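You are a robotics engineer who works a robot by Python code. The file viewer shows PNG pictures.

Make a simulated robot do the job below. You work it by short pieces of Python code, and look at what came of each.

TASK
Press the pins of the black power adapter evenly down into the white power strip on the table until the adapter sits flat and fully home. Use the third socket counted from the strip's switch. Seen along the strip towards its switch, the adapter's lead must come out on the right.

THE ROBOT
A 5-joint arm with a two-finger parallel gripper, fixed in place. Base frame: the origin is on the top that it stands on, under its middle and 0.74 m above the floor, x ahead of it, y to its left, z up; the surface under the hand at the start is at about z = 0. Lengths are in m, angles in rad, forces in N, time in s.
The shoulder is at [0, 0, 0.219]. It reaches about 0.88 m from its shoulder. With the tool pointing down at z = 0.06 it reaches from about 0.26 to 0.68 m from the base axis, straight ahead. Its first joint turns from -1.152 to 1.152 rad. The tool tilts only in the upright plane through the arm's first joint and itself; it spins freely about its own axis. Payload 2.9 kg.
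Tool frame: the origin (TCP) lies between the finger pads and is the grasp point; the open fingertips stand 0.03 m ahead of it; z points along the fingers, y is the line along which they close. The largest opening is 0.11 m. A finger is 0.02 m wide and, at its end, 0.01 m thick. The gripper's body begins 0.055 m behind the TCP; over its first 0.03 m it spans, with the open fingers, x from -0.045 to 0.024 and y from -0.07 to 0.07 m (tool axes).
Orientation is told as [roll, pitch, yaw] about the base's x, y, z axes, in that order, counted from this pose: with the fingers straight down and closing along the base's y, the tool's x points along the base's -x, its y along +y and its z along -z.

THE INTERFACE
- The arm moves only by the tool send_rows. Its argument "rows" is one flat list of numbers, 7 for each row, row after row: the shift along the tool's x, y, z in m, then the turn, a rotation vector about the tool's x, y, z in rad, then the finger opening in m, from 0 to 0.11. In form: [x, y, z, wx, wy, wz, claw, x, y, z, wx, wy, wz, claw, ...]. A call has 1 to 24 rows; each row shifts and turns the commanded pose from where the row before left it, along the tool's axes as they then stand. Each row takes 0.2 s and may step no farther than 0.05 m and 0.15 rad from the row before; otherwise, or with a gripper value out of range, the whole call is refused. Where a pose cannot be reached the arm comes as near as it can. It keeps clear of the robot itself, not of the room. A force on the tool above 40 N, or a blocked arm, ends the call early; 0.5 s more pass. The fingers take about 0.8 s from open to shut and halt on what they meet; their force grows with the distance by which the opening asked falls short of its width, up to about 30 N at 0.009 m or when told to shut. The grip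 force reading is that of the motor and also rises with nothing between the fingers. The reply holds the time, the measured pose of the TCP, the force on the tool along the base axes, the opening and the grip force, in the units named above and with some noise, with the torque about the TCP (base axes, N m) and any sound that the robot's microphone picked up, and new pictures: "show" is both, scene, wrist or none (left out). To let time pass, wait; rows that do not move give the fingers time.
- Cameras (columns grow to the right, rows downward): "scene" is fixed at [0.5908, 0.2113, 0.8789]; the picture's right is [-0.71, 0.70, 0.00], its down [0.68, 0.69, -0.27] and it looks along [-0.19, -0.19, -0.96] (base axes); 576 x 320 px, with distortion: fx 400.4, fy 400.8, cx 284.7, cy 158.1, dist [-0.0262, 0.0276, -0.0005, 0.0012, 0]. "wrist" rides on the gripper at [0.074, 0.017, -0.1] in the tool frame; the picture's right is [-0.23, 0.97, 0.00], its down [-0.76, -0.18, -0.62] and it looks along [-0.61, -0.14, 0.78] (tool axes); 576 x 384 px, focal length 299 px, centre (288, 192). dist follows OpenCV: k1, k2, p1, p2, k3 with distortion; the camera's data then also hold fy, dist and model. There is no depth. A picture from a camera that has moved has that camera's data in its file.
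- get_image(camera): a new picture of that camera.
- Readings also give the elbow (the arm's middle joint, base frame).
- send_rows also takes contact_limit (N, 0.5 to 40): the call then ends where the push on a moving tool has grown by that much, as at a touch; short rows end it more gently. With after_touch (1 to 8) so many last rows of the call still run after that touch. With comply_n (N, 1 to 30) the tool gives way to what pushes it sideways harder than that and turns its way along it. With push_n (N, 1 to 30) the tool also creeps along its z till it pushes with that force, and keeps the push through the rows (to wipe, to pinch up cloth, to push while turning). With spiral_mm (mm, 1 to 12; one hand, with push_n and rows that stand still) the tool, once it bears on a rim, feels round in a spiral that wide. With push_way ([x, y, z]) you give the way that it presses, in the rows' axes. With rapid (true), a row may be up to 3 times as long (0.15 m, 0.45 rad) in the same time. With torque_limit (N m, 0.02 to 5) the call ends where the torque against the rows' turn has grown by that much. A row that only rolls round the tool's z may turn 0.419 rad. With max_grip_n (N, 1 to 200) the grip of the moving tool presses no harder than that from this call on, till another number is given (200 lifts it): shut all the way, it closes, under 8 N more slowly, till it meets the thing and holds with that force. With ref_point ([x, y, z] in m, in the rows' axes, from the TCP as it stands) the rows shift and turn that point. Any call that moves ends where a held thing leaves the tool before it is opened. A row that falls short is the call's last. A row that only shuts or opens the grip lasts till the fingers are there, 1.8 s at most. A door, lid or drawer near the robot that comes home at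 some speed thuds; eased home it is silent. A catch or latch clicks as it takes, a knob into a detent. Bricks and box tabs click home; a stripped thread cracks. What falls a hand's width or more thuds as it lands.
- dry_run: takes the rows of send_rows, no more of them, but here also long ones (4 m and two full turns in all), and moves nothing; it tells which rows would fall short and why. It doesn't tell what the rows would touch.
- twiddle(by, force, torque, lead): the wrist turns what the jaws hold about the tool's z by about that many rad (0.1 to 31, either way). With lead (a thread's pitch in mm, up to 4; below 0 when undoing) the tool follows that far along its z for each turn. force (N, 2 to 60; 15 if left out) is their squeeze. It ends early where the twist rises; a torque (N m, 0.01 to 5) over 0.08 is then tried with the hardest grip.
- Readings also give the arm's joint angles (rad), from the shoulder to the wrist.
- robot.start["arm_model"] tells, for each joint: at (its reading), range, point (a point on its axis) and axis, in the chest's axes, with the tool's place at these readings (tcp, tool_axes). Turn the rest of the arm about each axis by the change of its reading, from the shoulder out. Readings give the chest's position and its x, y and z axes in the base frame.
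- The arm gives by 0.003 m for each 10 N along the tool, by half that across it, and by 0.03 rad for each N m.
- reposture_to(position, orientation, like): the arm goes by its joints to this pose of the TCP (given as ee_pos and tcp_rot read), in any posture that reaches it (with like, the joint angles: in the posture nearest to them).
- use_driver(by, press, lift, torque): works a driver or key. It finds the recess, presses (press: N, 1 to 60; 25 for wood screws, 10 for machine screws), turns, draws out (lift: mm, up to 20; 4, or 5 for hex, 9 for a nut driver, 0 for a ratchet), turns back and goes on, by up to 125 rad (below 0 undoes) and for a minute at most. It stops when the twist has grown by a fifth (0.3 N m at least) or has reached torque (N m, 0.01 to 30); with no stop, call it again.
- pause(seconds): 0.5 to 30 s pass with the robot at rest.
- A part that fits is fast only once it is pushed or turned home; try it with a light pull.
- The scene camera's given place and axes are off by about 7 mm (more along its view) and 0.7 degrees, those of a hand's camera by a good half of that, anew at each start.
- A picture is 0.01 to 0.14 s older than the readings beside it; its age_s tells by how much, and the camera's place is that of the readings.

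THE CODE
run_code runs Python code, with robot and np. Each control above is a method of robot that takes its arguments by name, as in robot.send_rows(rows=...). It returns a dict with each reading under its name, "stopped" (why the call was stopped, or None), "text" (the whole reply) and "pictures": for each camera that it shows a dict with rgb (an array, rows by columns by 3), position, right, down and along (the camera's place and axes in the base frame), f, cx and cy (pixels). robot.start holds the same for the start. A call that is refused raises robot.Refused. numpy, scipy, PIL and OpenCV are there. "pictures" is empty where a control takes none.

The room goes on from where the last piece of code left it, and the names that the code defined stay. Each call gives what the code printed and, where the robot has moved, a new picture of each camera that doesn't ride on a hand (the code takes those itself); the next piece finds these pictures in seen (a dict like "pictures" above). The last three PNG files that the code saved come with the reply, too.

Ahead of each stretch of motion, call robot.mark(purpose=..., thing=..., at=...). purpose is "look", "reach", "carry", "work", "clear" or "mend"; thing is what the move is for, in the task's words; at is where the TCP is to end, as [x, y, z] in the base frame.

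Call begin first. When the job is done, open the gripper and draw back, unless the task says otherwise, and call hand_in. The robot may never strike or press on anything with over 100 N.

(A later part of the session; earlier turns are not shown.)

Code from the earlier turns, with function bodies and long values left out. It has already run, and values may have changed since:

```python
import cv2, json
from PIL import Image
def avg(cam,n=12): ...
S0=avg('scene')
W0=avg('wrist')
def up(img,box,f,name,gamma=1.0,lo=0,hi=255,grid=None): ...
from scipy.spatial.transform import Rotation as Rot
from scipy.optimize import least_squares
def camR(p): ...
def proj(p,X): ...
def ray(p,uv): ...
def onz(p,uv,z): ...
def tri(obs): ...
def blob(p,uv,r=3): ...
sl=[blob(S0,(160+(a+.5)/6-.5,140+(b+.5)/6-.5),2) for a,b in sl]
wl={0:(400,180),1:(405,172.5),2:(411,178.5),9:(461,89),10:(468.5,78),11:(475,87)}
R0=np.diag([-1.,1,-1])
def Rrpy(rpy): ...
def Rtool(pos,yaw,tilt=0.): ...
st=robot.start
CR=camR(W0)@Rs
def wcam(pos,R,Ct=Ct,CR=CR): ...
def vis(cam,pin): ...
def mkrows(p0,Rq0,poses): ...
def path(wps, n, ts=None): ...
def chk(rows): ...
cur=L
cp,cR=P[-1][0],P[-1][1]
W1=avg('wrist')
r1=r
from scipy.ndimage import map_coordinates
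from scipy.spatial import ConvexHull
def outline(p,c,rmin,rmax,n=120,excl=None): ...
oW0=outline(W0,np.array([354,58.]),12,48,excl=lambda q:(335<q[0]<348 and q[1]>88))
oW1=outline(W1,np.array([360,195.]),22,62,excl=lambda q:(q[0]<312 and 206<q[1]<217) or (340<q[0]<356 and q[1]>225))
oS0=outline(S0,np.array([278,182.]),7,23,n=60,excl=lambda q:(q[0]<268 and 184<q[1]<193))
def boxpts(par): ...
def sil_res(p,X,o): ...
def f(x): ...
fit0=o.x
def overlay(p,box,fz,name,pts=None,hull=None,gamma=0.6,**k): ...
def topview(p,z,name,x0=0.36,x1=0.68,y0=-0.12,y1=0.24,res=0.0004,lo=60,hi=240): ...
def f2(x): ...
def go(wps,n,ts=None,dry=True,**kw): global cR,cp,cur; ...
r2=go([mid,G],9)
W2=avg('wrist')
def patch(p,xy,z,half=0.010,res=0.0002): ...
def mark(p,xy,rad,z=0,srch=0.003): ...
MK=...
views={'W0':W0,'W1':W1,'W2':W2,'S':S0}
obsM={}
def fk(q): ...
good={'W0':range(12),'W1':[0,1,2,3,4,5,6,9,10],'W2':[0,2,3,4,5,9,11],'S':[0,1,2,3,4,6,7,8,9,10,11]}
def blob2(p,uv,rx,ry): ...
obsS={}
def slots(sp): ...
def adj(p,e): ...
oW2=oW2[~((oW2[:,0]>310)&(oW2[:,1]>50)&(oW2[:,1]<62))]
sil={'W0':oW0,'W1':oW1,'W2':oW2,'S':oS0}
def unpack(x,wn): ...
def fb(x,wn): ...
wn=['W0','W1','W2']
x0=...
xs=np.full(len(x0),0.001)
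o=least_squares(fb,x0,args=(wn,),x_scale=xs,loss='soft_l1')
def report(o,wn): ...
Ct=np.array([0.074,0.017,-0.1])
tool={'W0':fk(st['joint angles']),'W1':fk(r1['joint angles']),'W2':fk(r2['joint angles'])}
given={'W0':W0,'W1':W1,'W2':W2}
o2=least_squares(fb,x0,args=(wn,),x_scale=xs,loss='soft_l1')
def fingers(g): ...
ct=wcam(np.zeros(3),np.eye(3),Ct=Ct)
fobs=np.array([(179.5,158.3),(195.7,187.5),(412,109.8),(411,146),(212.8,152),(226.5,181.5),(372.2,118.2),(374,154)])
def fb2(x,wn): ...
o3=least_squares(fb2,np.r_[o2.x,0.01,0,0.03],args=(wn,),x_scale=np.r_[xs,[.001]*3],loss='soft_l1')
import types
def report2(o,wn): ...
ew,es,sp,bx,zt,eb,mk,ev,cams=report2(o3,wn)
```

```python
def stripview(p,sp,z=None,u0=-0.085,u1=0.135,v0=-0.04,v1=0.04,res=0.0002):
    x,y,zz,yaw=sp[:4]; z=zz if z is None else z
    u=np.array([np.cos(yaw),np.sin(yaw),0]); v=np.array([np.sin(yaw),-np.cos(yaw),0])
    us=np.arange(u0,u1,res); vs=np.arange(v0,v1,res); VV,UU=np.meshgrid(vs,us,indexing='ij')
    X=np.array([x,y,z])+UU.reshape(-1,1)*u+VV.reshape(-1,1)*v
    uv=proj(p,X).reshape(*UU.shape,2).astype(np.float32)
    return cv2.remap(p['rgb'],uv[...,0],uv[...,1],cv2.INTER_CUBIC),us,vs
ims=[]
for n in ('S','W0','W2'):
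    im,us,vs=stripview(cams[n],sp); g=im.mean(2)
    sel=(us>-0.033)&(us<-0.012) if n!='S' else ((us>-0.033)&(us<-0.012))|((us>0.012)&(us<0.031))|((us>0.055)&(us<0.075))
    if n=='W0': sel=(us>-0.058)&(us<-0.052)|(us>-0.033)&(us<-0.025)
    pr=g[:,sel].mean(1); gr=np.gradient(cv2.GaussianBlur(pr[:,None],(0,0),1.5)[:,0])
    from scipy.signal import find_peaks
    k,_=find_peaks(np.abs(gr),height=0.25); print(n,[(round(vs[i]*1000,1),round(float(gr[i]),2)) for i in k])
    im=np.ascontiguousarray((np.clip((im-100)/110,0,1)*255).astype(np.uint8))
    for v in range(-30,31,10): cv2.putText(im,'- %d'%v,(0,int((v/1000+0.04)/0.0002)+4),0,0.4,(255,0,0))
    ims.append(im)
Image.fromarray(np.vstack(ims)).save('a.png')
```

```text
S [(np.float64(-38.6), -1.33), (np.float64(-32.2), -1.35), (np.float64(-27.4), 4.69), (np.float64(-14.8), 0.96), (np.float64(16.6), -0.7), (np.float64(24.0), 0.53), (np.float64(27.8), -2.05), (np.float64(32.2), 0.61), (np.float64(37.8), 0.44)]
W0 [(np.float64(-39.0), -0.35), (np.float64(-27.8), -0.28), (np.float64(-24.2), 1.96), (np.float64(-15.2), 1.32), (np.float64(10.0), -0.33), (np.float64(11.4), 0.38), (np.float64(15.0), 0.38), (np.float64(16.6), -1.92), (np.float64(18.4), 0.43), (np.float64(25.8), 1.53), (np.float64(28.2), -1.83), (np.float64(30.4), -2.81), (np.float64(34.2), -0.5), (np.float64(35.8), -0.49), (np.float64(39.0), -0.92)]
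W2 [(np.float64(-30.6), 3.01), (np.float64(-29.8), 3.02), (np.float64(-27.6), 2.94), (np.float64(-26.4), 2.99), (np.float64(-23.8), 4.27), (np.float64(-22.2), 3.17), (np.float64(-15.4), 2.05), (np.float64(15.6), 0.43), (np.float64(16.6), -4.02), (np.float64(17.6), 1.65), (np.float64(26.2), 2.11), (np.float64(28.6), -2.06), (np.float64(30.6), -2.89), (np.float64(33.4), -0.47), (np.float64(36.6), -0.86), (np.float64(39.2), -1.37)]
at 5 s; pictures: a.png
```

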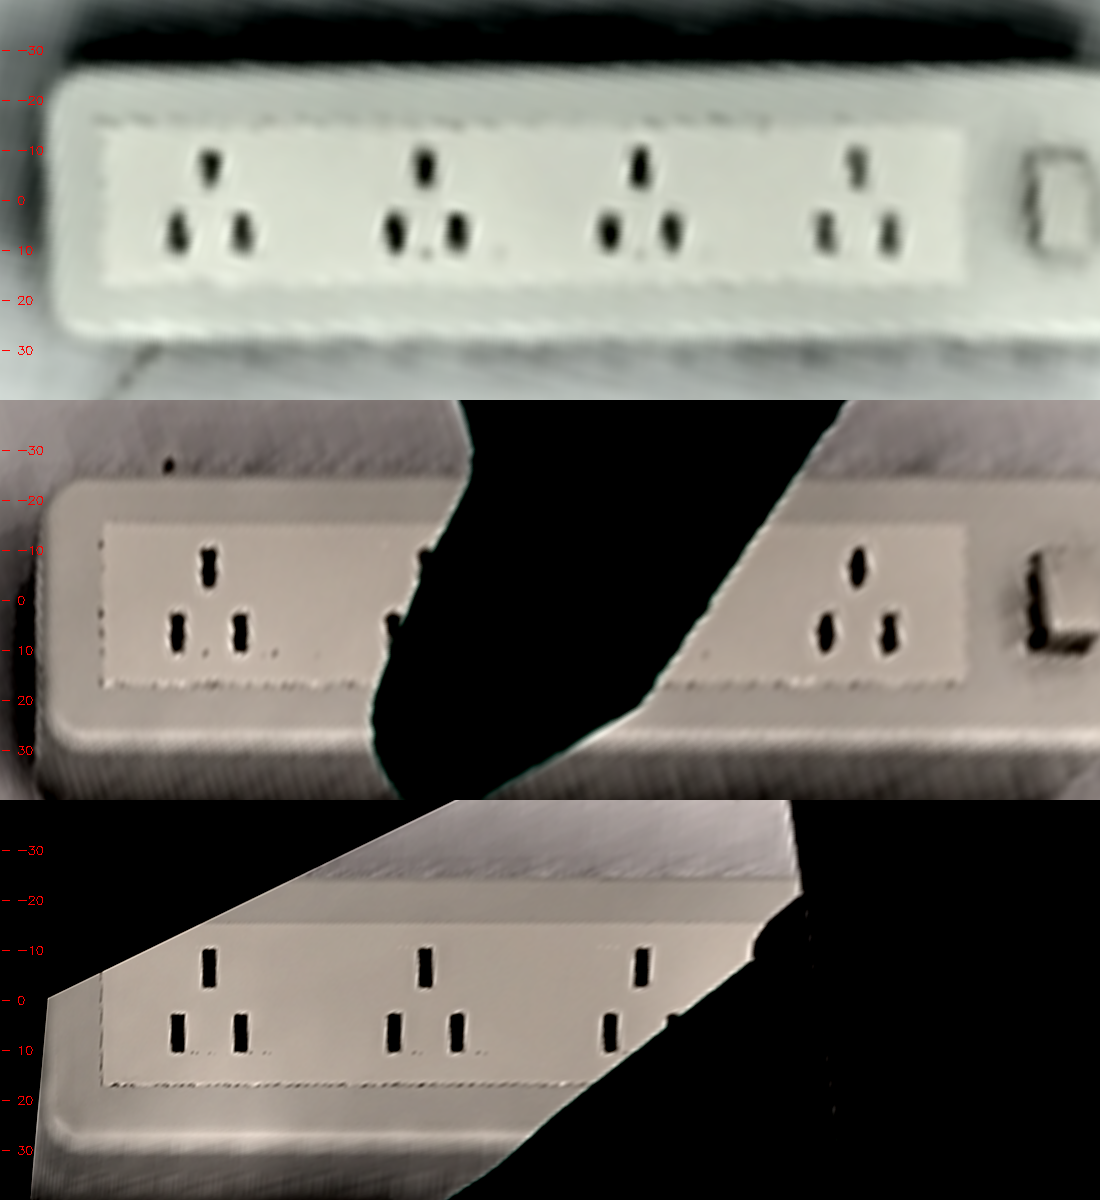

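```python
G=[0.4734,0.0746,0.0385,-22.0,0,0.062]
P=path([cur,G],4); P.append((P[-1][0],P[-1][1],0.0))
rows=mkrows(cp,cR,P); chk(rows)
robot.mark(purpose='reach',thing='the black power adapter',at=G[:3])
r3=robot.send_rows(rows=rows); print(r3['text'])
cur=G[:5]+[0.0]; cp,cR=P[-1][0],P[-1][1]
W3=avg('wrist')
print(fk(r3['joint angles'])[0])
up(W3['rgb'],(0,0,576,384),2,'w.png',gamma=0.7)
```

```text
max step 0.01473280885433193 0.0010362892433716752
time_s: 7.2
ee_pos: [0.4716, 0.0735, 0.0394]
tcp_rot: [-0.001, -0.001, -0.383]
force: [0.7, -0.6, -0.8]
wrist_torque: [-0.01, -0.03, 0.02]
gripper_width: 0.0468
grasp_force: 30.1
joint angles: [-0.155, 0.649, 0.0, 1.758, 0.0, 0.735, 0.539]
elbow: [0.2252, 0.0371, 0.472]
joints allow a turn about the tool's z of: [2.443, -3.491]
chest position: [0.0001, -0.0, 0.219]
chest axes: [[1.0, 0.0, 0.0], [0.0, 1.0, 0.0], [0.0, 0.0, 1.0]]
[0.4723 0.0737 0.0385]
at 7 s; pictures: scene, w.png
```

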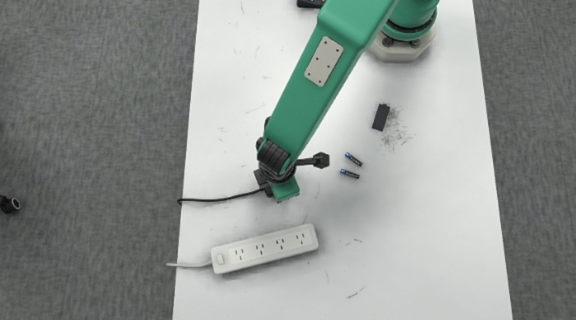

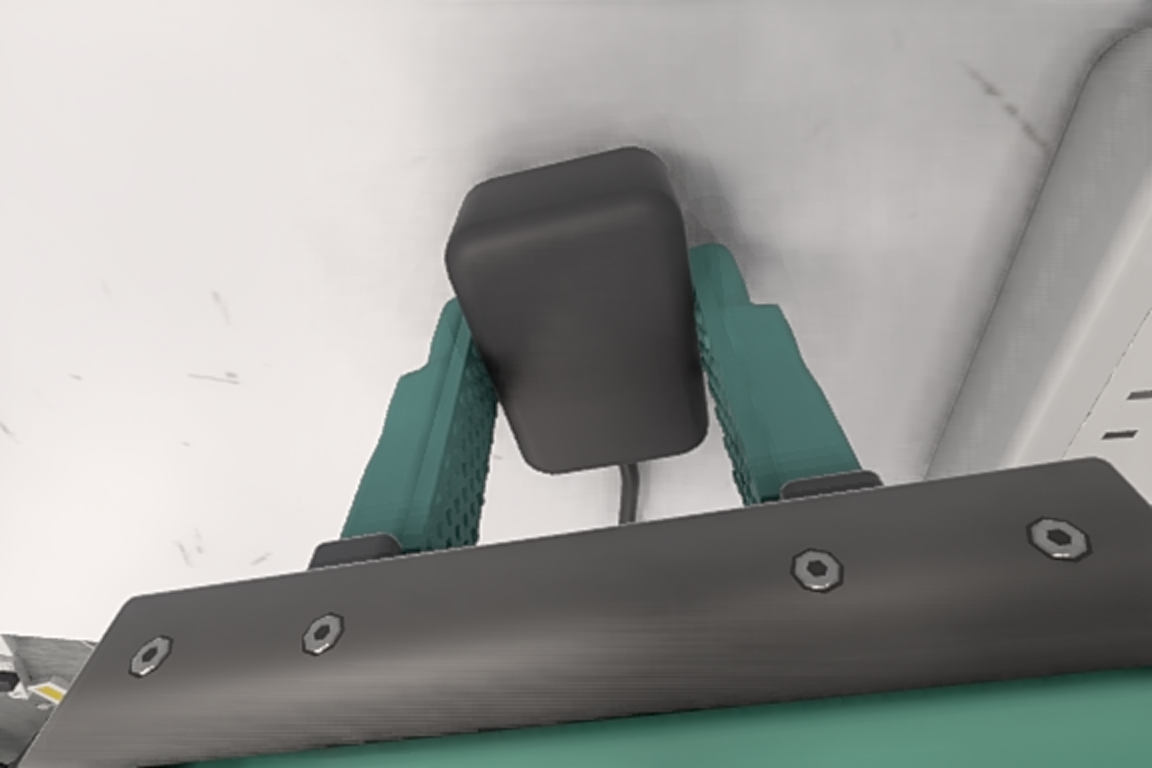

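```python
yawS=np.degrees(sp[3])-90
ex=np.array([np.cos(np.radians(yawS+180)),np.sin(np.radians(yawS+180)),0])
Hh=np.array([sp[0],sp[1],0.108])-0.038*ex
wps=[[0.4755,0.077,0.070,-29,0,0],[0.503,0.103,0.104,-72,0,0],[*Hh,yawS,0,0]]
print(Hh,yawS)
P=path([cur]+wps,17,[0,0.22,0.6,1]); chk(mkrows(cp,cR,P))
robot.mark(purpose='carry',thing='the black power adapter',at=[float(sp[0]),float(sp[1]),0.088])
r4=go(wps,17,[0,0.22,0.6,1])
W4=avg('wrist'); S4=avg('scene')
print(fk(r4['joint angles'])[0])
up(W4['rgb'],(0,0,576,384),2,'w.png',gamma=0.8)
up(S4['rgb'],(160,140,380,290),5,'s.png');
```

```text
[0.5432 0.1414 0.108 ] -120.11838328821815
max step 0.011097997665192734 0.17195337661648466
max step 0.011097997665192734 0.17195337661648466
Traceback (most recent call last):
  File "code18", line 9, in <module>
    r4=go(wps,17,[0,0.22,0.6,1])
  File "code10", line 7, in go
    r=robot.send_rows(rows=rows,**kw); print(r['text'])
Refused: row 8 steps farther than a row can; nothing moved
at 7 s; pictures: scene
```

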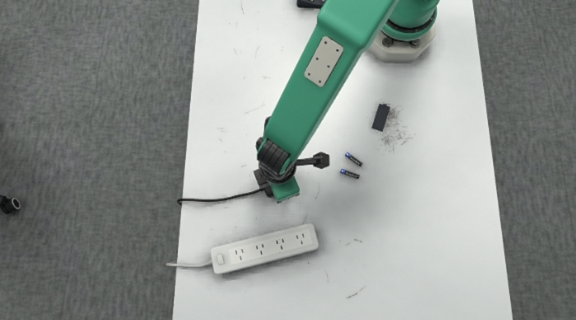

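```python
robot.mark(purpose='carry',thing='the black power adapter',at=[float(sp[0]),float(sp[1]),0.088])
r4=go(wps,20,[0,0.21,0.6,1])
W4=avg('wrist'); S4=avg('scene')
print(fk(r4['joint angles'])[0])
up(W4['rgb'],(0,0,576,384),2,'w.png',gamma=0.8)
up(S4['rgb'],(160,140,380,290),5,'s.png');
```

```text
max step 0.009092716492573863 0.14197966095097436
time_s: 11.8
ee_pos: [0.5446, 0.1414, 0.1072]
tcp_rot: [0.0, 0.0, -2.094]
force: [0.1, -0.1, -0.3]
wrist_torque: [0.01, -0.04, 0.12]
gripper_width: 0.0468
grasp_force: 30.2
joint angles: [-0.255, 0.744, 0.0, 1.34, 0.0, 1.058, 2.349]
elbow: [0.2431, 0.0657, 0.4485]
joints allow a turn about the tool's z of: [0.524, -5.236]
chest position: [0.0001, -0.0, 0.219]
chest axes: [[1.0, 0.0, 0.0], [0.0, 1.0, 0.0], [0.0, 0.0, 1.0]]
cmd [0.5432 0.1414 0.108 ] [ 0.      0.     -2.0965]
[0.5438 0.1417 0.1068]
at 12 s; pictures: scene, w.png, s.png
```

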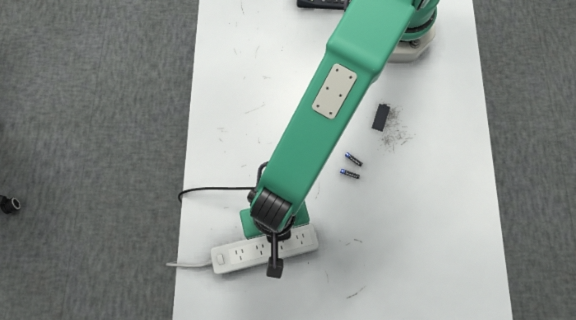

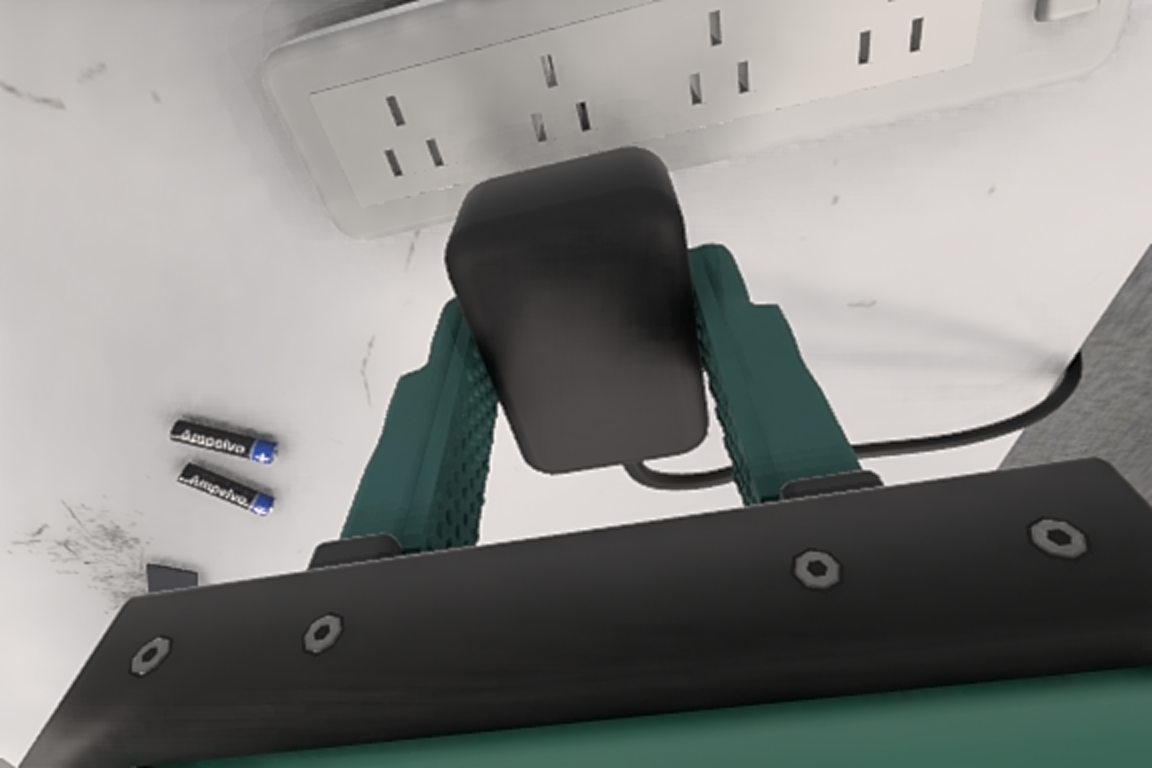

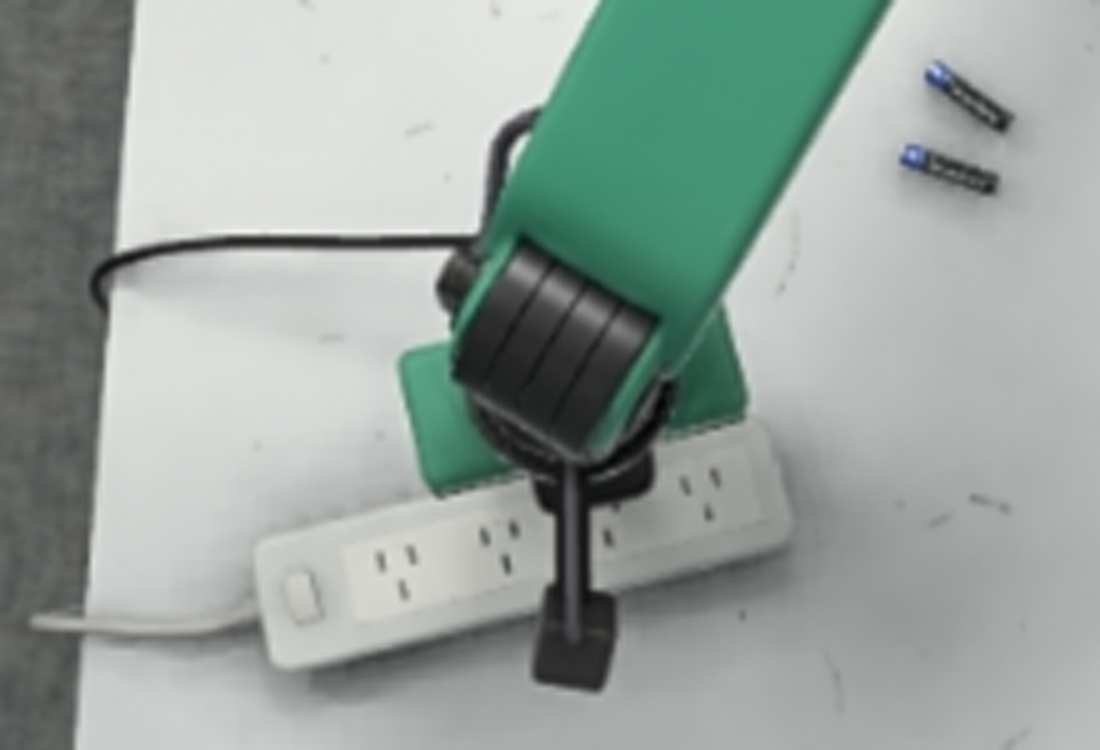

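```python
for n,W,r in (('W3',W3,r3),('W4',W4,r4)):
    tool[n]=fk(r['joint angles']); given[n]=W
    c=wcam(*tool[n],Ct=Ct); c['rgb']=W['rgb']; views[n]=c
    p,R=tool[n]; print(n,R.T@(W['position']-p))
c4=adj(views['W4'],ew)
overlay(W4,(180,0,330,100),7,'a.png',proj(c4,slots(sp)),gamma=1)
overlay(W4,(330,0,480,70),7,'b.png',proj(c4,slots(sp)),gamma=1)
def inhand(par,n):
    # adapter (x,y,z of bottom centre, yaw, tilts) relative to the upright hand with yaw 0
    return boxpts(np.r_[par[:4],bx[4:10],par[4:6]])
c0=adj(wcam(np.zeros(3),R0,Ct=Ct),ew)
X=inhand([0,0,-0.0378,0,0,0],0)
overlay(W4,(210,60,370,250),5,'c.png',None,None)
cc=dict(c0); cc['rgb']=W4['rgb']; overlay(cc,(210,60,370,250),5,'c.png',None,X)
```

```text
W3 [ 0.0721  0.0173 -0.1005]
W4 [ 0.0735  0.0187 -0.1003]
at 12 s; pictures: a.png, b.png, c.png
```

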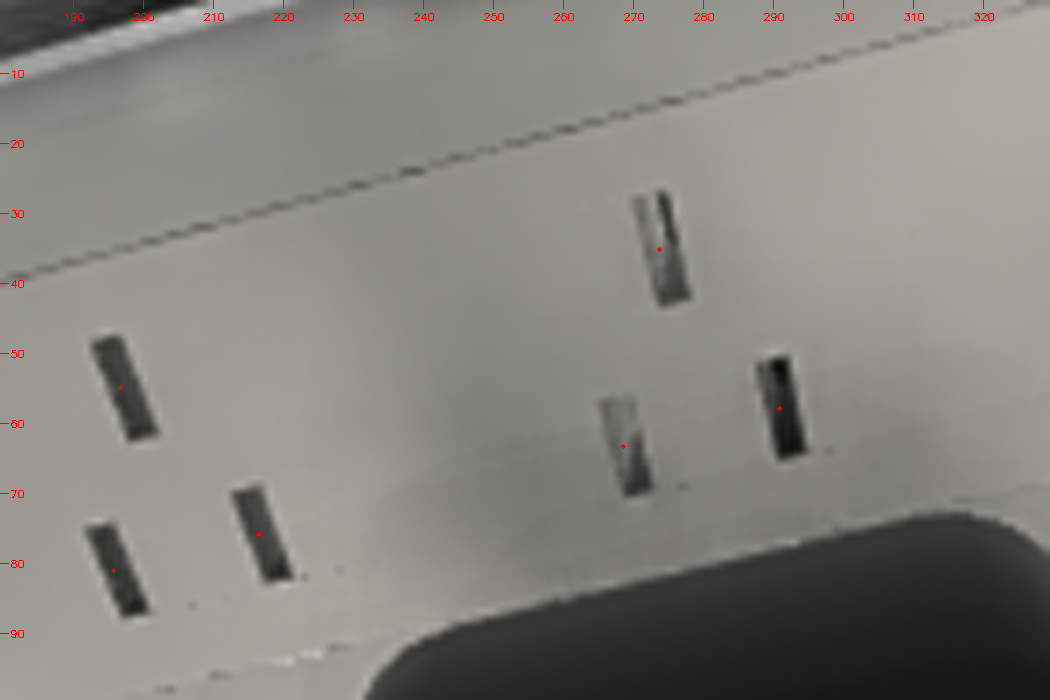

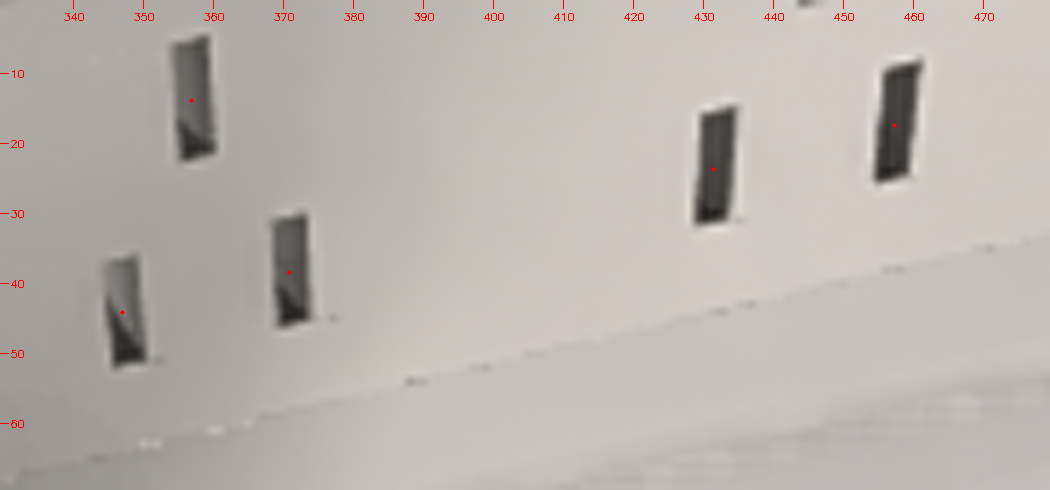

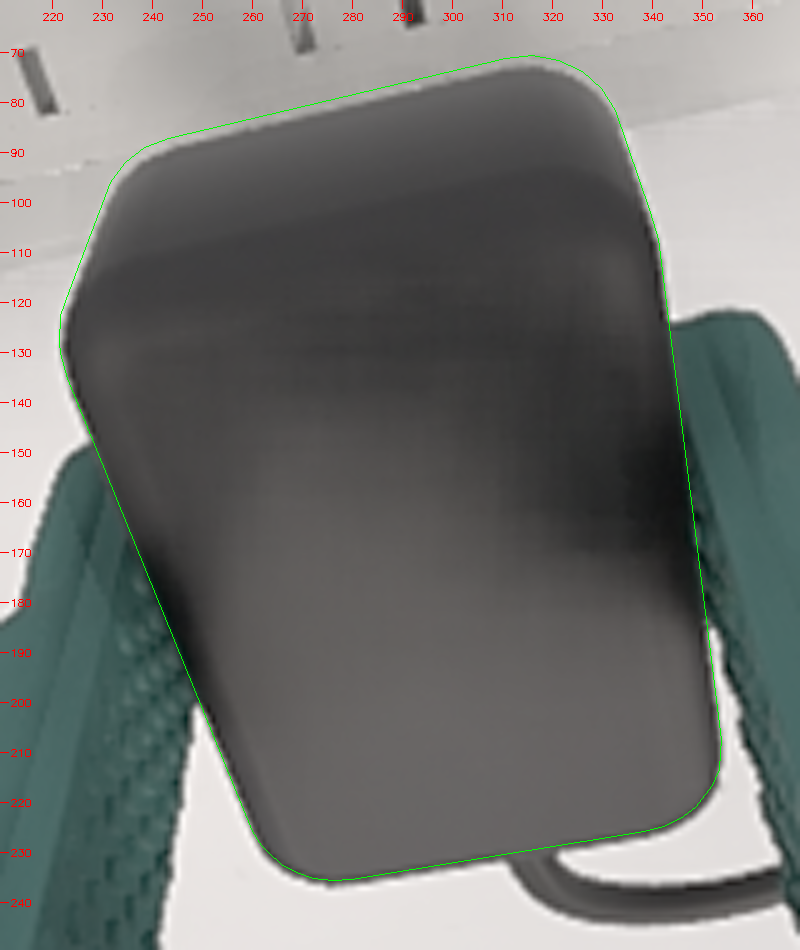

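```python
pred=proj(c4,slots(sp))
for i in (0,1,9,10,11,6,3,4,5):
    obsS['W4',i]=blob2(W4,pred[i],6,11 if i<6 else 10); print(i,obsS['W4',i]-pred[i])
def edge_pts(img,hullX,cam,excl,step=3):
    g=img.mean(2); uv=proj(cam,hullX); h=ConvexHull(uv); V=uv[h.vertices]; V=np.r_[V,V[:1]]
    s=np.r_[0,np.cumsum(np.linalg.norm(np.diff(V,axis=0),axis=1))]; out=[]
    at=lambda t:np.array([np.interp(t%s[-1],s,V[:,0]),np.interp(t%s[-1],s,V[:,1])])
    for t in np.arange(0,s[-1],step):
        q=at(t); d=at(t+1)-at(t-1); n=np.array([d[1],-d[0]]); n/=np.linalg.norm(n)
        if n@(q-V.mean(0))<0: n=-n
        if excl(q): continue
        tt=np.arange(-5,5,0.1); v=map_coordinates(g,[q[1]+tt*n[1],q[0]+tt*n[0]],order=1); gr=np.gradient(v)
        k=np.argmax(gr); lo,hi=max(0,k-18),k+19; w=np.clip(gr[lo:hi],0,None)**2
        out.append(q+n*(w@tt[lo:hi])/w.sum())
    return np.array(out)
exc=lambda q:(q[0]<255 and 143<q[1]<205) or (q[0]>335 and 119<q[1]<190) or (306<q[0]<326 and q[1]>220)
oW4=edge_pts(W4['rgb'],X,c0,exc); oW3=edge_pts(W3['rgb'],X,c0,exc)
print('shift in hand',np.median(oW4-oW3,0),np.abs(oW4-oW3).mean())
wn=['W0','W1','W2','W4']
def fb3(x):
    h=x[-6:]; y=x[:-6]
    c=adj(wcam(np.zeros(3),R0,Ct=Ct),y[:6])
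    Xh=boxpts(np.r_[h[:4],y[23:29],h[4:6]])
    return np.r_[fb2(y,wn),(sil_res(c,Xh,oW4)-y[30])/0.5,h[1]/0.0004,(h[2]+0.0385-y[21])/0.0006,h[3]/0.005,h[4:6]/0.005]
x1=np.r_[o3.x[:-3],np.zeros(6),o3.x[-3:],0,0,-0.0378,0,0,0]; xs1=np.full(len(x1),0.001); xs1[30:32]=0.3
o4=least_squares(fb3,x1,x_scale=xs1,loss='soft_l1')
oo=types.SimpleNamespace(x=o4.x[:-6],jac=o4.jac,fun=o4.fun,cost=o4.cost)
ew,es,sp,bx,zt,eb,mk,ev,cams=report2(oo,wn); hh=o4.x[-6:]; print('in hand',hh,np.sqrt(np.diag(np.linalg.inv(o4.jac.T@o4.jac)))[-6:])
# the socket relative to the hand as seen in W4
p4,R4=tool['W4']; c=adj(views['W4'],ew)
idx=[i for i in range(12) if ('W4',i) in obsS]
oz=least_squares(lambda q:(proj(c,slots(np.r_[q,sp[4:]])[idx])-np.array([obsS['W4',i] for i in idx])).ravel(),sp[:4],x_scale=0.001)
print('W4 only',oz.x,np.degrees(oz.x[3]),oz.fun.std())
```

```text
0 [ 0.3978 -0.4367]
1 [ 0.3839 -0.3314]
9 [0.5872 0.0073]
10 [0.681  0.0977]
11 [0.6534 0.2153]
6 [0.5133 0.1639]
3 [ 0.1671 -0.1952]
4 [0.5697 0.3789]
5 [ 0.3722 -0.0328]
shift in hand [ 0.0089 -0.0075] 0.061327089239206926
cost 43.46513245936603 rms 0.4322872262566182 max 5.641459895685098
ew [-0.003  -0.0025  0.0018  0.0015 -0.0004  0.0021] [0.0003 0.0005 0.0009 0.0015 0.0018 0.0014]
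es [-0.0001  0.001   0.0045  0.0088 -0.0025  0.0076]
strip [ 0.5623  0.1741  0.0303 -0.5251  0.0432  0.0063  0.0065] -30.08706368253238 [0.0004 0.0005 0.0007 0.0022 0.0001 0.     0.    ]
box [ 0.4734  0.0745  0.0005 -0.3834  0.0348  0.0238  0.0313  0.0089  0.0048  0.0043] -21.966960456103894 [0.0004 0.0003 0.0008 0.0028 0.0002 0.0001 0.0005 0.0002 0.0006 0.0008]
zt 1.220630562807722e-05 [-0.1371 -0.1357] [0.0095 0.0009 0.0297]
[[ 0.0002  0.0001 -0.0001  0.0009 -0.0008 -0.0006]
 [ 0.     -0.      0.     -0.      0.0003  0.0001]
 [-0.0003  0.0001  0.0002 -0.0003 -0.0002  0.0012]
 [-0.0001  0.0001 -0.0001  0.      0.0007 -0.0007]]
in hand [ 0.0006  0.     -0.0377  0.0005  0.0003 -0.0013] [0.0004 0.0001 0.0008 0.0022 0.0033 0.0041]
W4 only [ 0.5624  0.174   0.0301 -0.524 ] -30.02335837114577 0.14137304514905108
at 12 s; pictures: none, as the robot has not moved
```

```python
yawS=np.degrees(sp[3])-90
T=np.array([sp[0],sp[1]])
zseat=sp[2]-hh[2]; print('TCP z when seated',zseat)
robot.mark(purpose='carry',thing='the black power adapter, to the third socket',at=[float(T[0]),float(T[1]),0.092])
m=np.array(cur[:2])*0.3+T*0.7
r5=go([[m[0],m[1],0.103,yawS,0,0],[T[0],T[1],0.0925,yawS,0,0]],5,[0,0.55,1])
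W5=avg('wrist')
def addview(n,W,r):
    tool[n]=fk(r['joint angles']); given[n]=W
    c=wcam(*tool[n],Ct=Ct); c['rgb']=W['rgb']; views[n]=c; print('fk',tool[n][0],Rot.from_matrix(tool[n][1]@R0).as_euler('xyz'))
    return adj(c,ew)
c5=addview('W5',W5,r5)
overlay(W5,(0,0,576,384),2,'w.png',proj(c5,slots(sp)),gamma=0.9)
```

```text
TCP z when seated 0.06794844444314628
max step 0.011252340555203832 0.00025030008736696995
time_s: 13.2
ee_pos: [0.5617, 0.1736, 0.0913]
tcp_rot: [0.0, 0.0, -2.096]
force: [1.1, -0.4, -0.9]
wrist_torque: [0.0, -0.05, 0.07]
gripper_width: 0.0468
grasp_force: 29.8
joint angles: [-0.298, 0.841, 0.0, 1.208, 0.0, 1.093, 2.395]
elbow: [0.2629, 0.0799, 0.4252]
joints allow a turn about the tool's z of: [0.524, -5.411]
chest position: [0.0001, -0.0, 0.219]
chest axes: [[1.0, 0.0, 0.0], [0.0, 1.0, 0.0], [0.0, 0.0, 1.0]]
cmd [0.5623 0.1741 0.0925] [ 0.      0.     -2.0959]
fk [0.562  0.1725 0.0923] [-0.0003 -0.0004 -2.097 ]
at 13 s; pictures: scene, w.png
```

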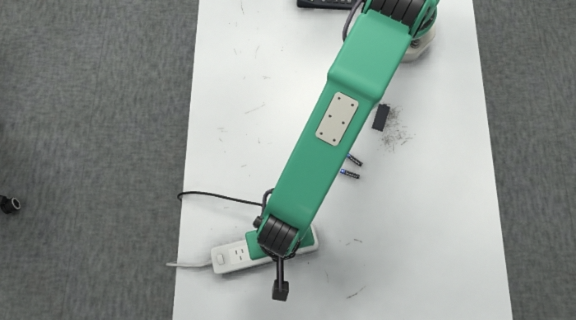

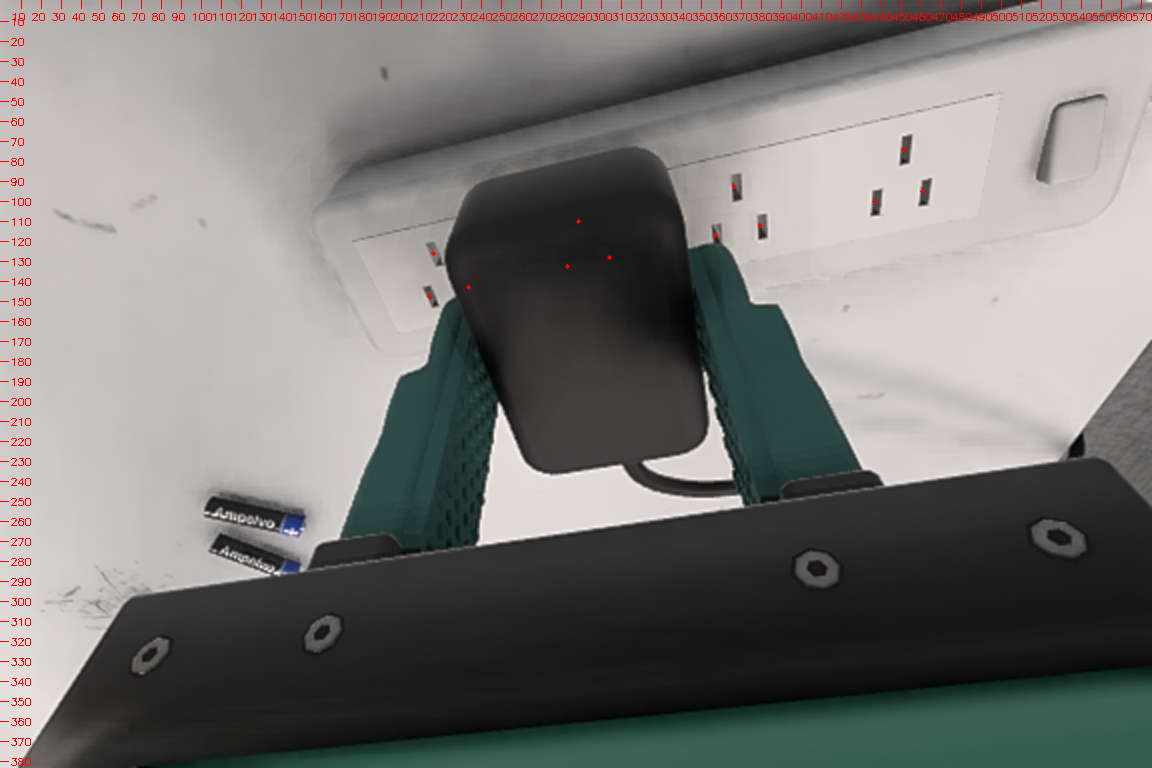

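```python
ch=adj(wcam(np.zeros(3),R0,Ct=Ct),ew)   # camera in the frame of the upright hand (x = lead way, y = towards the switch)
def rel(W,c,idx,show=True):
    pred=proj(c,slots(sp)); ob=np.array([blob2(W,pred[i],6 if i<6 else 5,10 if i<6 else 8) for i in idx])
    ob=np.array([blob2(W,ob[k],6 if i<6 else 5,10 if i<6 else 8) for k,i in enumerate(idx)])
    oz=least_squares(lambda q:(proj(ch,slots(np.r_[q,sp[4:]])[idx])-ob).ravel(),[0,0,-0.05,np.pi/2],x_scale=0.001)
    e=edge_pts(W['rgb'],boxpts(np.r_[hh[:4],bx[4:10],hh[4:6]]),ch,exc)
    oh=least_squares(lambda h:np.r_[(sil_res(ch,boxpts(np.r_[h[:4],bx[4:10],h[4:6]]),e)-eb[0])/0.5,(h[4:6]-hh[4:6])/0.02],hh,x_scale=0.001,loss='soft_l1')
    print('socket in hand',oz.x[:3]*1000,'yaw',np.degrees(oz.x[3])-90,'rms',oz.fun.std()); print('adapter in hand',oh.x[:3]*1000,np.degrees(oh.x[3:]))
    print('socket centre line - adapter (mm)',(oz.x[:3]+[0.00055,0,0]-oh.x[:3])*1000)
    return oz.x,oh.x
s5,h5=rel(W5,c5,[0,1,2,3,5,9,11])
```

```text
socket in hand [ -1.1102  -0.3181 -60.8963] yaw 0.5007581932139118 rms 0.969533669633692
adapter in hand [  0.5818   0.0501 -37.5575] [0.0103 0.1173 0.2752]
socket centre line - adapter (mm) [ -1.142   -0.3681 -23.3388]
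at 13 s; pictures: none, as the robot has not moved
```

```python
def slot_edges(W,cam,spp,idx,hl=0.00385,hw=0.0013,srch=2.5):
    g=W['rgb'].mean(2); S=slots(spp); yaw=spp[3]
    u=np.array([np.cos(yaw),np.sin(yaw),0]); v=np.array([np.sin(yaw),-np.cos(yaw),0]); out=[]
    for i in idx:
        for ax,sg,offs in ((0,1,(-.6,-.3,0,.3,.6)),(0,-1,(-.6,-.3,0,.3,.6)),(1,1,(-.3,0,.3)),(1,-1,(-.3,0,.3))):
            for t in offs:
                n3=(u if ax==0 else v)*sg; P3=S[i]+(n3*hw+v*t*hl if ax==0 else n3*hl+u*t*hw)
                q=proj(cam,P3)[0]; n=proj(cam,P3+n3*1e-3)[0]-q; n/=np.linalg.norm(n)
                tt=np.arange(-srch,srch+.01,0.1); val=map_coordinates(g,[q[1]+tt*n[1],q[0]+tt*n[0]],order=3); gr=np.gradient(val)
                k=np.argmax(gr)
                if gr[k]<1.2 or k<3 or k>len(tt)-4: continue
                lo,hi=max(0,k-8),k+9; w=np.clip(gr[lo:hi],0,None)**2
                out.append((i,ax,sg,*(q+n*(w@tt[lo:hi])/w.sum())))
    return np.array(out)
def fit_slots(W,idx,q0,name=None):
    q=np.r_[q0,0.00385,0.0013]
    for it in range(3):
        E=slot_edges(W,ch,np.r_[q[:4],sp[4:]],idx,q[4],q[5],3 if it==0 else 2)
        D=np.array([ray(ch,e[3:5]) for e in E]); I=E[:,0].astype(int)
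        def rf(q):
            Pz=ch['position']+D*((q[2]-ch['position'][2])/D[:,2])[:,None]-slots(np.r_[q[:4],sp[4:]])[I]
            a=Pz@[np.cos(q[3]),np.sin(q[3]),0]; b=Pz@[np.sin(q[3]),-np.cos(q[3]),0]
            return np.where(E[:,1]==0,a*E[:,2]-q[5],b*E[:,2]-q[4])*1000
        oz=least_squares(rf,q,x_scale=0.001,loss='soft_l1',f_scale=0.1); q=oz.x
    print('socket in hand',q[:3]*1000,'yaw',np.degrees(q[3])-90,'slot',q[4:]*2000,'rms mm',oz.fun.std(),len(E))
    if name: overlay(W,(200,50,480,165),4,name,E[:,3:5],gamma=1)
    return q
def guess(n):
    p,R=tool[n]; M=R0@R.T; s=M@(sp[:3]-p); u=M@[np.cos(sp[3]),np.sin(sp[3]),0]; return np.r_[s,np.arctan2(u[1],u[0])]
print(guess('W4'),guess('W5'))
q4=fit_slots(W4,[0,1,3,4,5,6,7,8,9,10,11],guess('W4'))
q5=fit_slots(W5,[0,1,2,3,5,10,11],guess('W5'),'a.png')
print('offset mm',(q5[:3]+[0.00055,0,0]-h5[:3])*1000)
```

```text
[-0.0374 -0.0002 -0.0765  1.5689] [-0.0016 -0.0005 -0.062   1.5719]
socket in hand [-37.3434  -0.0582 -76.7237] yaw -0.04953545848739793 slot [7.4818 2.5495] rms mm 0.0818568022800479 174
socket in hand [ -1.3781   0.0314 -61.7184] yaw -0.006383797891359677 slot [7.4332 2.5481] rms mm 0.09486451591765034 111
offset mm [ -1.4099  -0.0187 -24.1609]
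at 13 s; pictures: a.png
```

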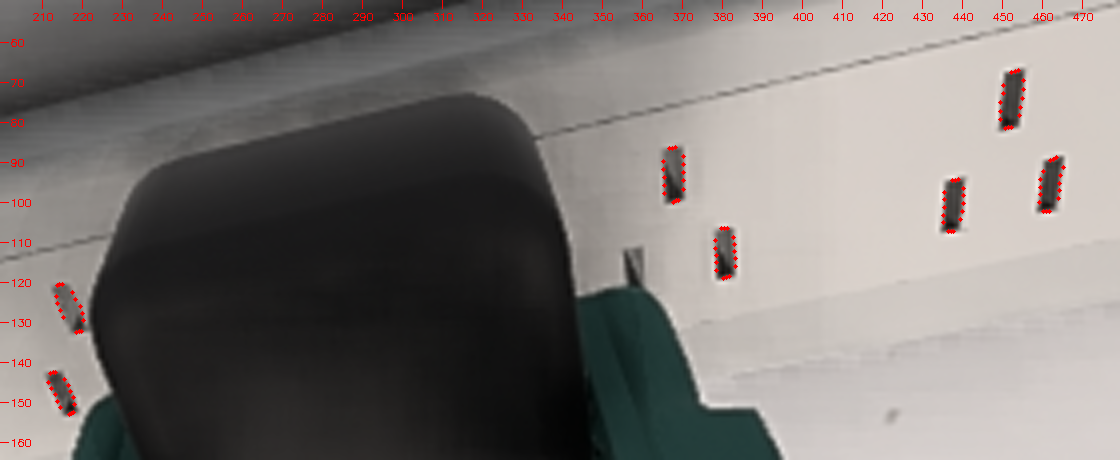

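```python
T2=np.array(cur[:2])+0.0013*ex[:2]
P=[(np.array([*T2,z]),cR,0.0) for z in (0.089,0.086,0.083,0.080,0.077,0.074,0.071)]
rows=mkrows(cp,cR,P)
robot.mark(purpose='work',thing="the adapter's pins, into the third socket",at=[float(T2[0]),float(T2[1]),0.068])
r6=robot.send_rows(rows=rows,contact_limit=5); print(r6['text'])
W6=avg('wrist'); c6=addview('W6',W6,r6)
def adapter_in_hand(W,h0=None):
    h0=hh if h0 is None else h0
    e=edge_pts(W['rgb'],boxpts(np.r_[h0[:4],bx[4:10],h0[4:6]]),ch,exc)
    oh=least_squares(lambda h:np.r_[(sil_res(ch,boxpts(np.r_[h[:4],bx[4:10],h[4:6]]),e)-eb[0])/0.5,(h[4:6]-hh[4:6])/0.02],h0,x_scale=0.001,loss='soft_l1')
    print('adapter in hand',oh.x[:3]*1000,np.degrees(oh.x[3:]),oh.fun.std()); return oh.x
q6=fit_slots(W6,[0,1,2,3,5],guess('W6'),'a.png'); h6=adapter_in_hand(W6)
print('offset mm',(q6[:3]+[0.00055,0,0]-h6[:3])*1000)
up(W6['rgb'],(0,0,576,384),2,'w.png',gamma=0.8);
```

```text
time_s: 15.1
ee_pos: [0.5626, 0.1748, 0.0702]
tcp_rot: [-0.001, -0.002, -2.096]
force: [0.4, -0.1, -1.2]
wrist_torque: [-0.02, -0.02, 0.05]
gripper_width: 0.0468
grasp_force: 29.9
joint angles: [-0.302, 0.874, 0.0, 1.216, 0.0, 1.054, 2.398]
elbow: [0.2662, 0.0836, 0.4155]
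joints allow a turn about the tool's z of: [0.524, -5.411]
chest position: [0.0001, -0.0, 0.219]
chest axes: [[1.0, 0.0, 0.0], [0.0, 1.0, 0.0], [0.0, 0.0, 1.0]]
fk [0.5618 0.1749 0.0704] [-0.0017 -0.0018 -2.096 ]
socket in hand [  0.1748   0.4627 -40.4003] yaw -0.17905625119854562 slot [7.3597 2.5215] rms mm 0.07103474655972444 80
adapter in hand [  0.6684   0.0172 -37.666 ] [ 0.0542  0.0449 -0.0183] 0.34627589313485374
offset mm [ 0.0564  0.4455 -2.7343]
at 15 s; pictures: scene, a.png, w.png
```

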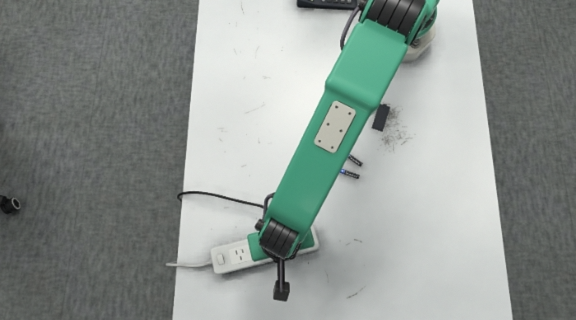

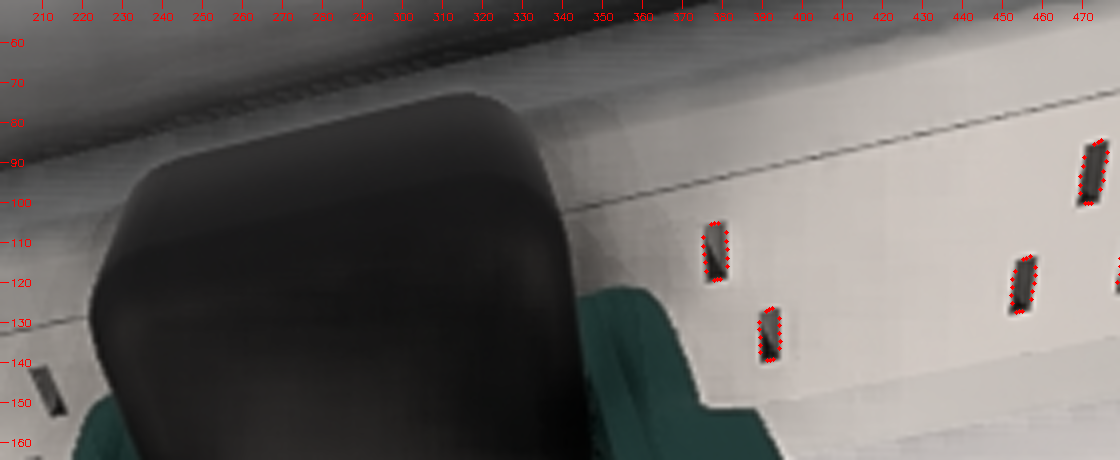

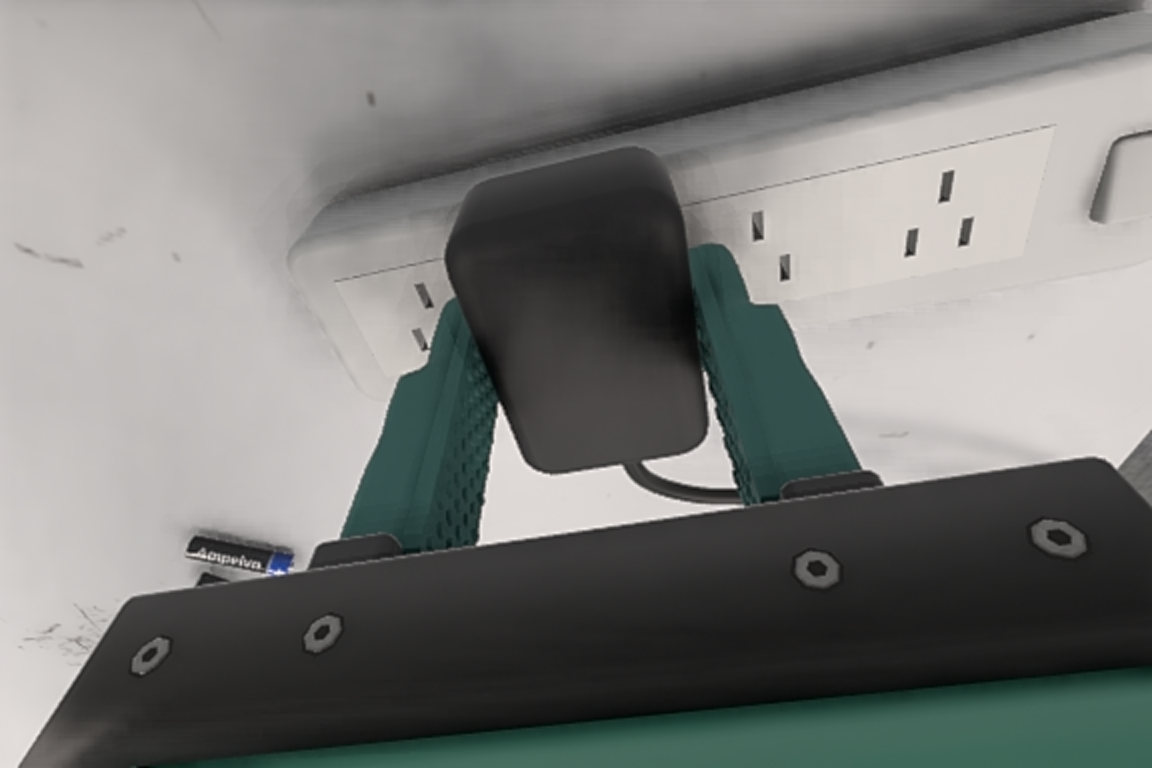

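```python
cp=P[-1][0].copy()
us=np.array([np.cos(sp[3]),np.sin(sp[3])])
T3=T2+0.0003*us
P=[(np.array([*T3,z]),cR,0.0) for z in (0.0695,0.068,0.0665,0.065,0.0635,0.062)]
rows=mkrows(cp,cR,P)+[0,0,0,0,0,0,0]*2
robot.mark(purpose='work',thing="the adapter, pressed home in the third socket",at=[float(T3[0]),float(T3[1]),0.068])
r7=robot.send_rows(rows=rows,contact_limit=26); print(r7['text'])
W7=avg('wrist'); c7=addview('W7',W7,r7)
q7=fit_slots(W7,[0,1,2,3,5,11],guess('W7'),'a.png'); h7=adapter_in_hand(W7)
print('offset mm',(q7[:3]+[0.00055,0,0]-h7[:3])*1000)
up(W7['rgb'],(0,0,576,384),2,'w.png',gamma=0.8);
```

```text
time_s: 16.8
ee_pos: [0.5627, 0.1749, 0.0685]
tcp_rot: [-0.001, -0.002, -2.096]
force: [-5.0, -1.0, 13.2]
mean force: [-4.58, -2.02, 13.19]
wrist_torque: [-0.04, 0.14, 0.02]
gripper_width: 0.0468
grasp_force: 30.3
joint angles: [-0.302, 0.878, 0.0, 1.215, 0.0, 1.051, 2.398]
elbow: [0.2653, 0.0832, 0.4113]
joints allow a turn about the tool's z of: [0.524, -5.411]
chest position: [0.0001, -0.0, 0.219]
chest axes: [[1.0, 0.0, 0.0002], [0.0, 1.0, 0.0001], [-0.0002, -0.0001, 1.0]]
heard: snap
fk [0.5622 0.175  0.0683] [-0.0017 -0.0018 -2.096 ]
socket in hand [  0.1223   0.073  -38.332 ] yaw -0.14871839342505666 slot [7.4331 2.5526] rms mm 0.08158971076452208 96
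adapter in hand [  0.6848  -0.0146 -37.6855] [ 0.0548  0.0028 -0.0126] 0.350802742435186
offset mm [-0.0125  0.0876 -0.6465]
at 17 s; pictures: scene, a.png, w.png
```

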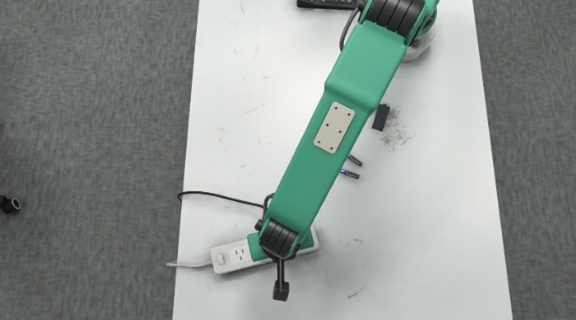

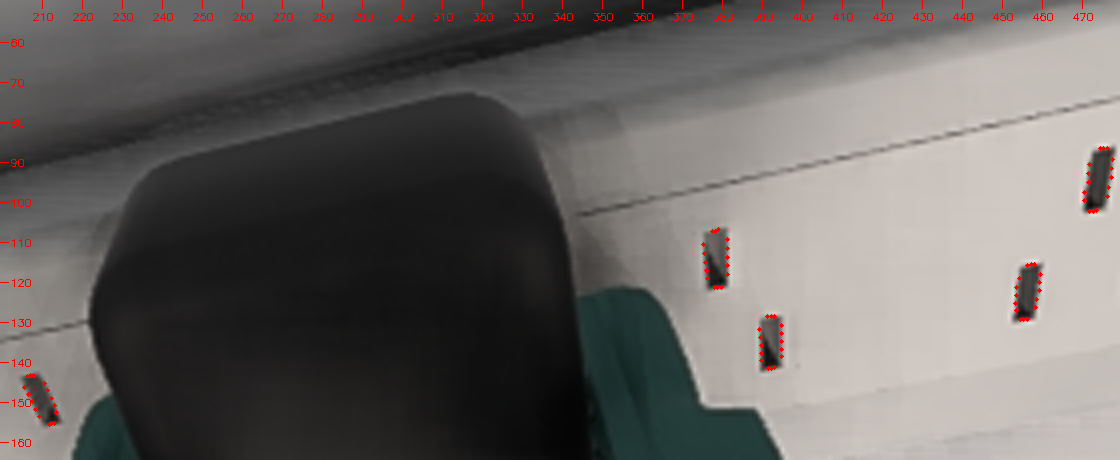

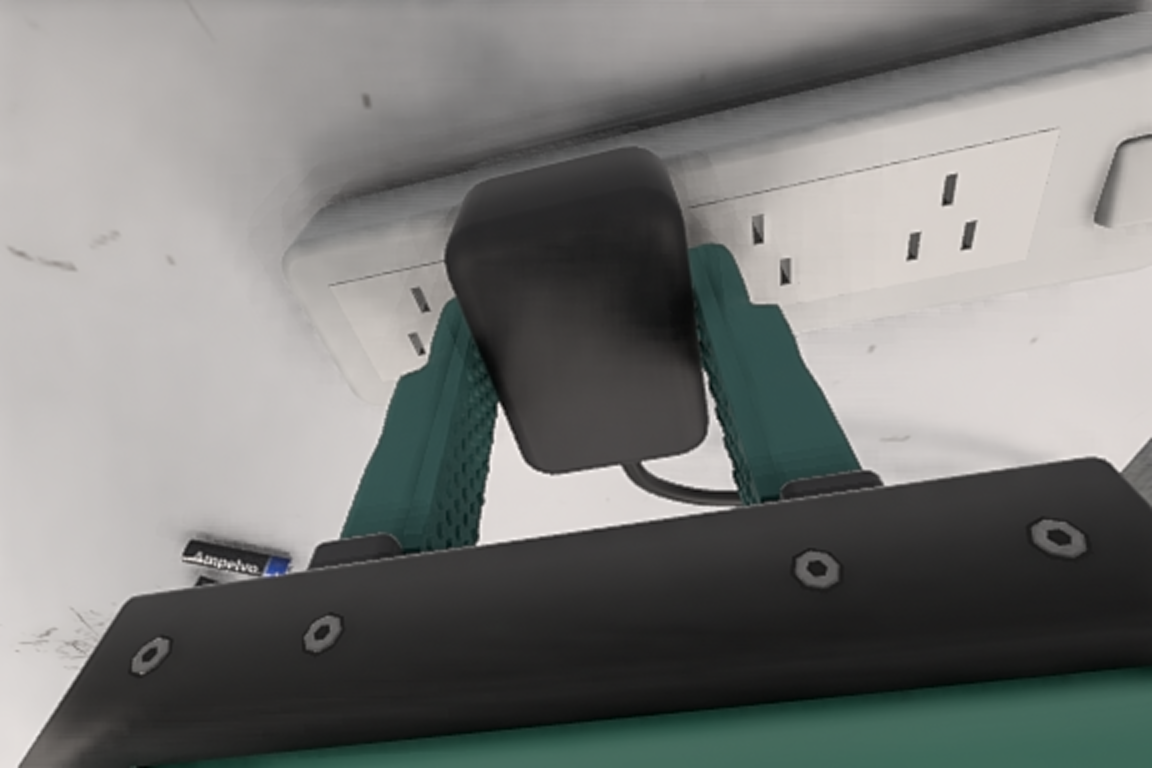

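```python
cp=P[-1][0].copy()
rad=T3/np.linalg.norm(T3)
T4=T3-0.0005*rad
P=[(np.array([*(T3+(T4-T3)*k),z]),cR,0.0) for k,z in ((.33,0.060),(.67,0.058),(1,0.056))]
rows=mkrows(cp,cR,P)+[0,0,0,0,0,0,0]*2
robot.mark(purpose='work',thing="the adapter, pressed fully home",at=[float(T3[0]),float(T3[1]),0.068])
r8=robot.send_rows(rows=rows,contact_limit=18); print(r8['text'])
W8=avg('wrist'); c8=addview('W8',W8,r8)
q8=fit_slots(W8,[0,1,2,3,5,11],guess('W8')); h8=adapter_in_hand(W8)
print('offset mm',(q8[:3]+[0.00055,0,0]-h8[:3])*1000)
```

```text
time_s: 18.0
ee_pos: [0.5628, 0.1749, 0.0685]
tcp_rot: [-0.002, -0.004, -2.098]
force: [-7.6, -2.4, 23.3]
mean force: [-7.63, -2.82, 23.45]
wrist_torque: [-0.08, 0.24, 0.0]
gripper_width: 0.0468
grasp_force: 30.1
joint angles: [-0.302, 0.878, 0.0, 1.215, 0.0, 1.052, 2.398]
elbow: [0.2649, 0.0825, 0.4156]
joints allow a turn about the tool's z of: [0.524, -5.411]
chest position: [0.0001, -0.0, 0.219]
chest axes: [[1.0, 0.0, 0.0003], [0.0, 1.0, 0.0001], [-0.0003, -0.0001, 1.0]]
fk [0.562  0.175  0.0683] [-0.0024 -0.0026 -2.096 ]
socket in hand [  0.1094   0.0671 -38.3182] yaw -0.14315492879636338 slot [7.432  2.5404] rms mm 0.08565067502095937 96
adapter in hand [  0.6679  -0.0475 -37.6842] [ 0.1197 -0.0328 -0.0033] 0.36461742876993847
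offset mm [-0.0085  0.1146 -0.634 ]
at 18 s; pictures: scene
```

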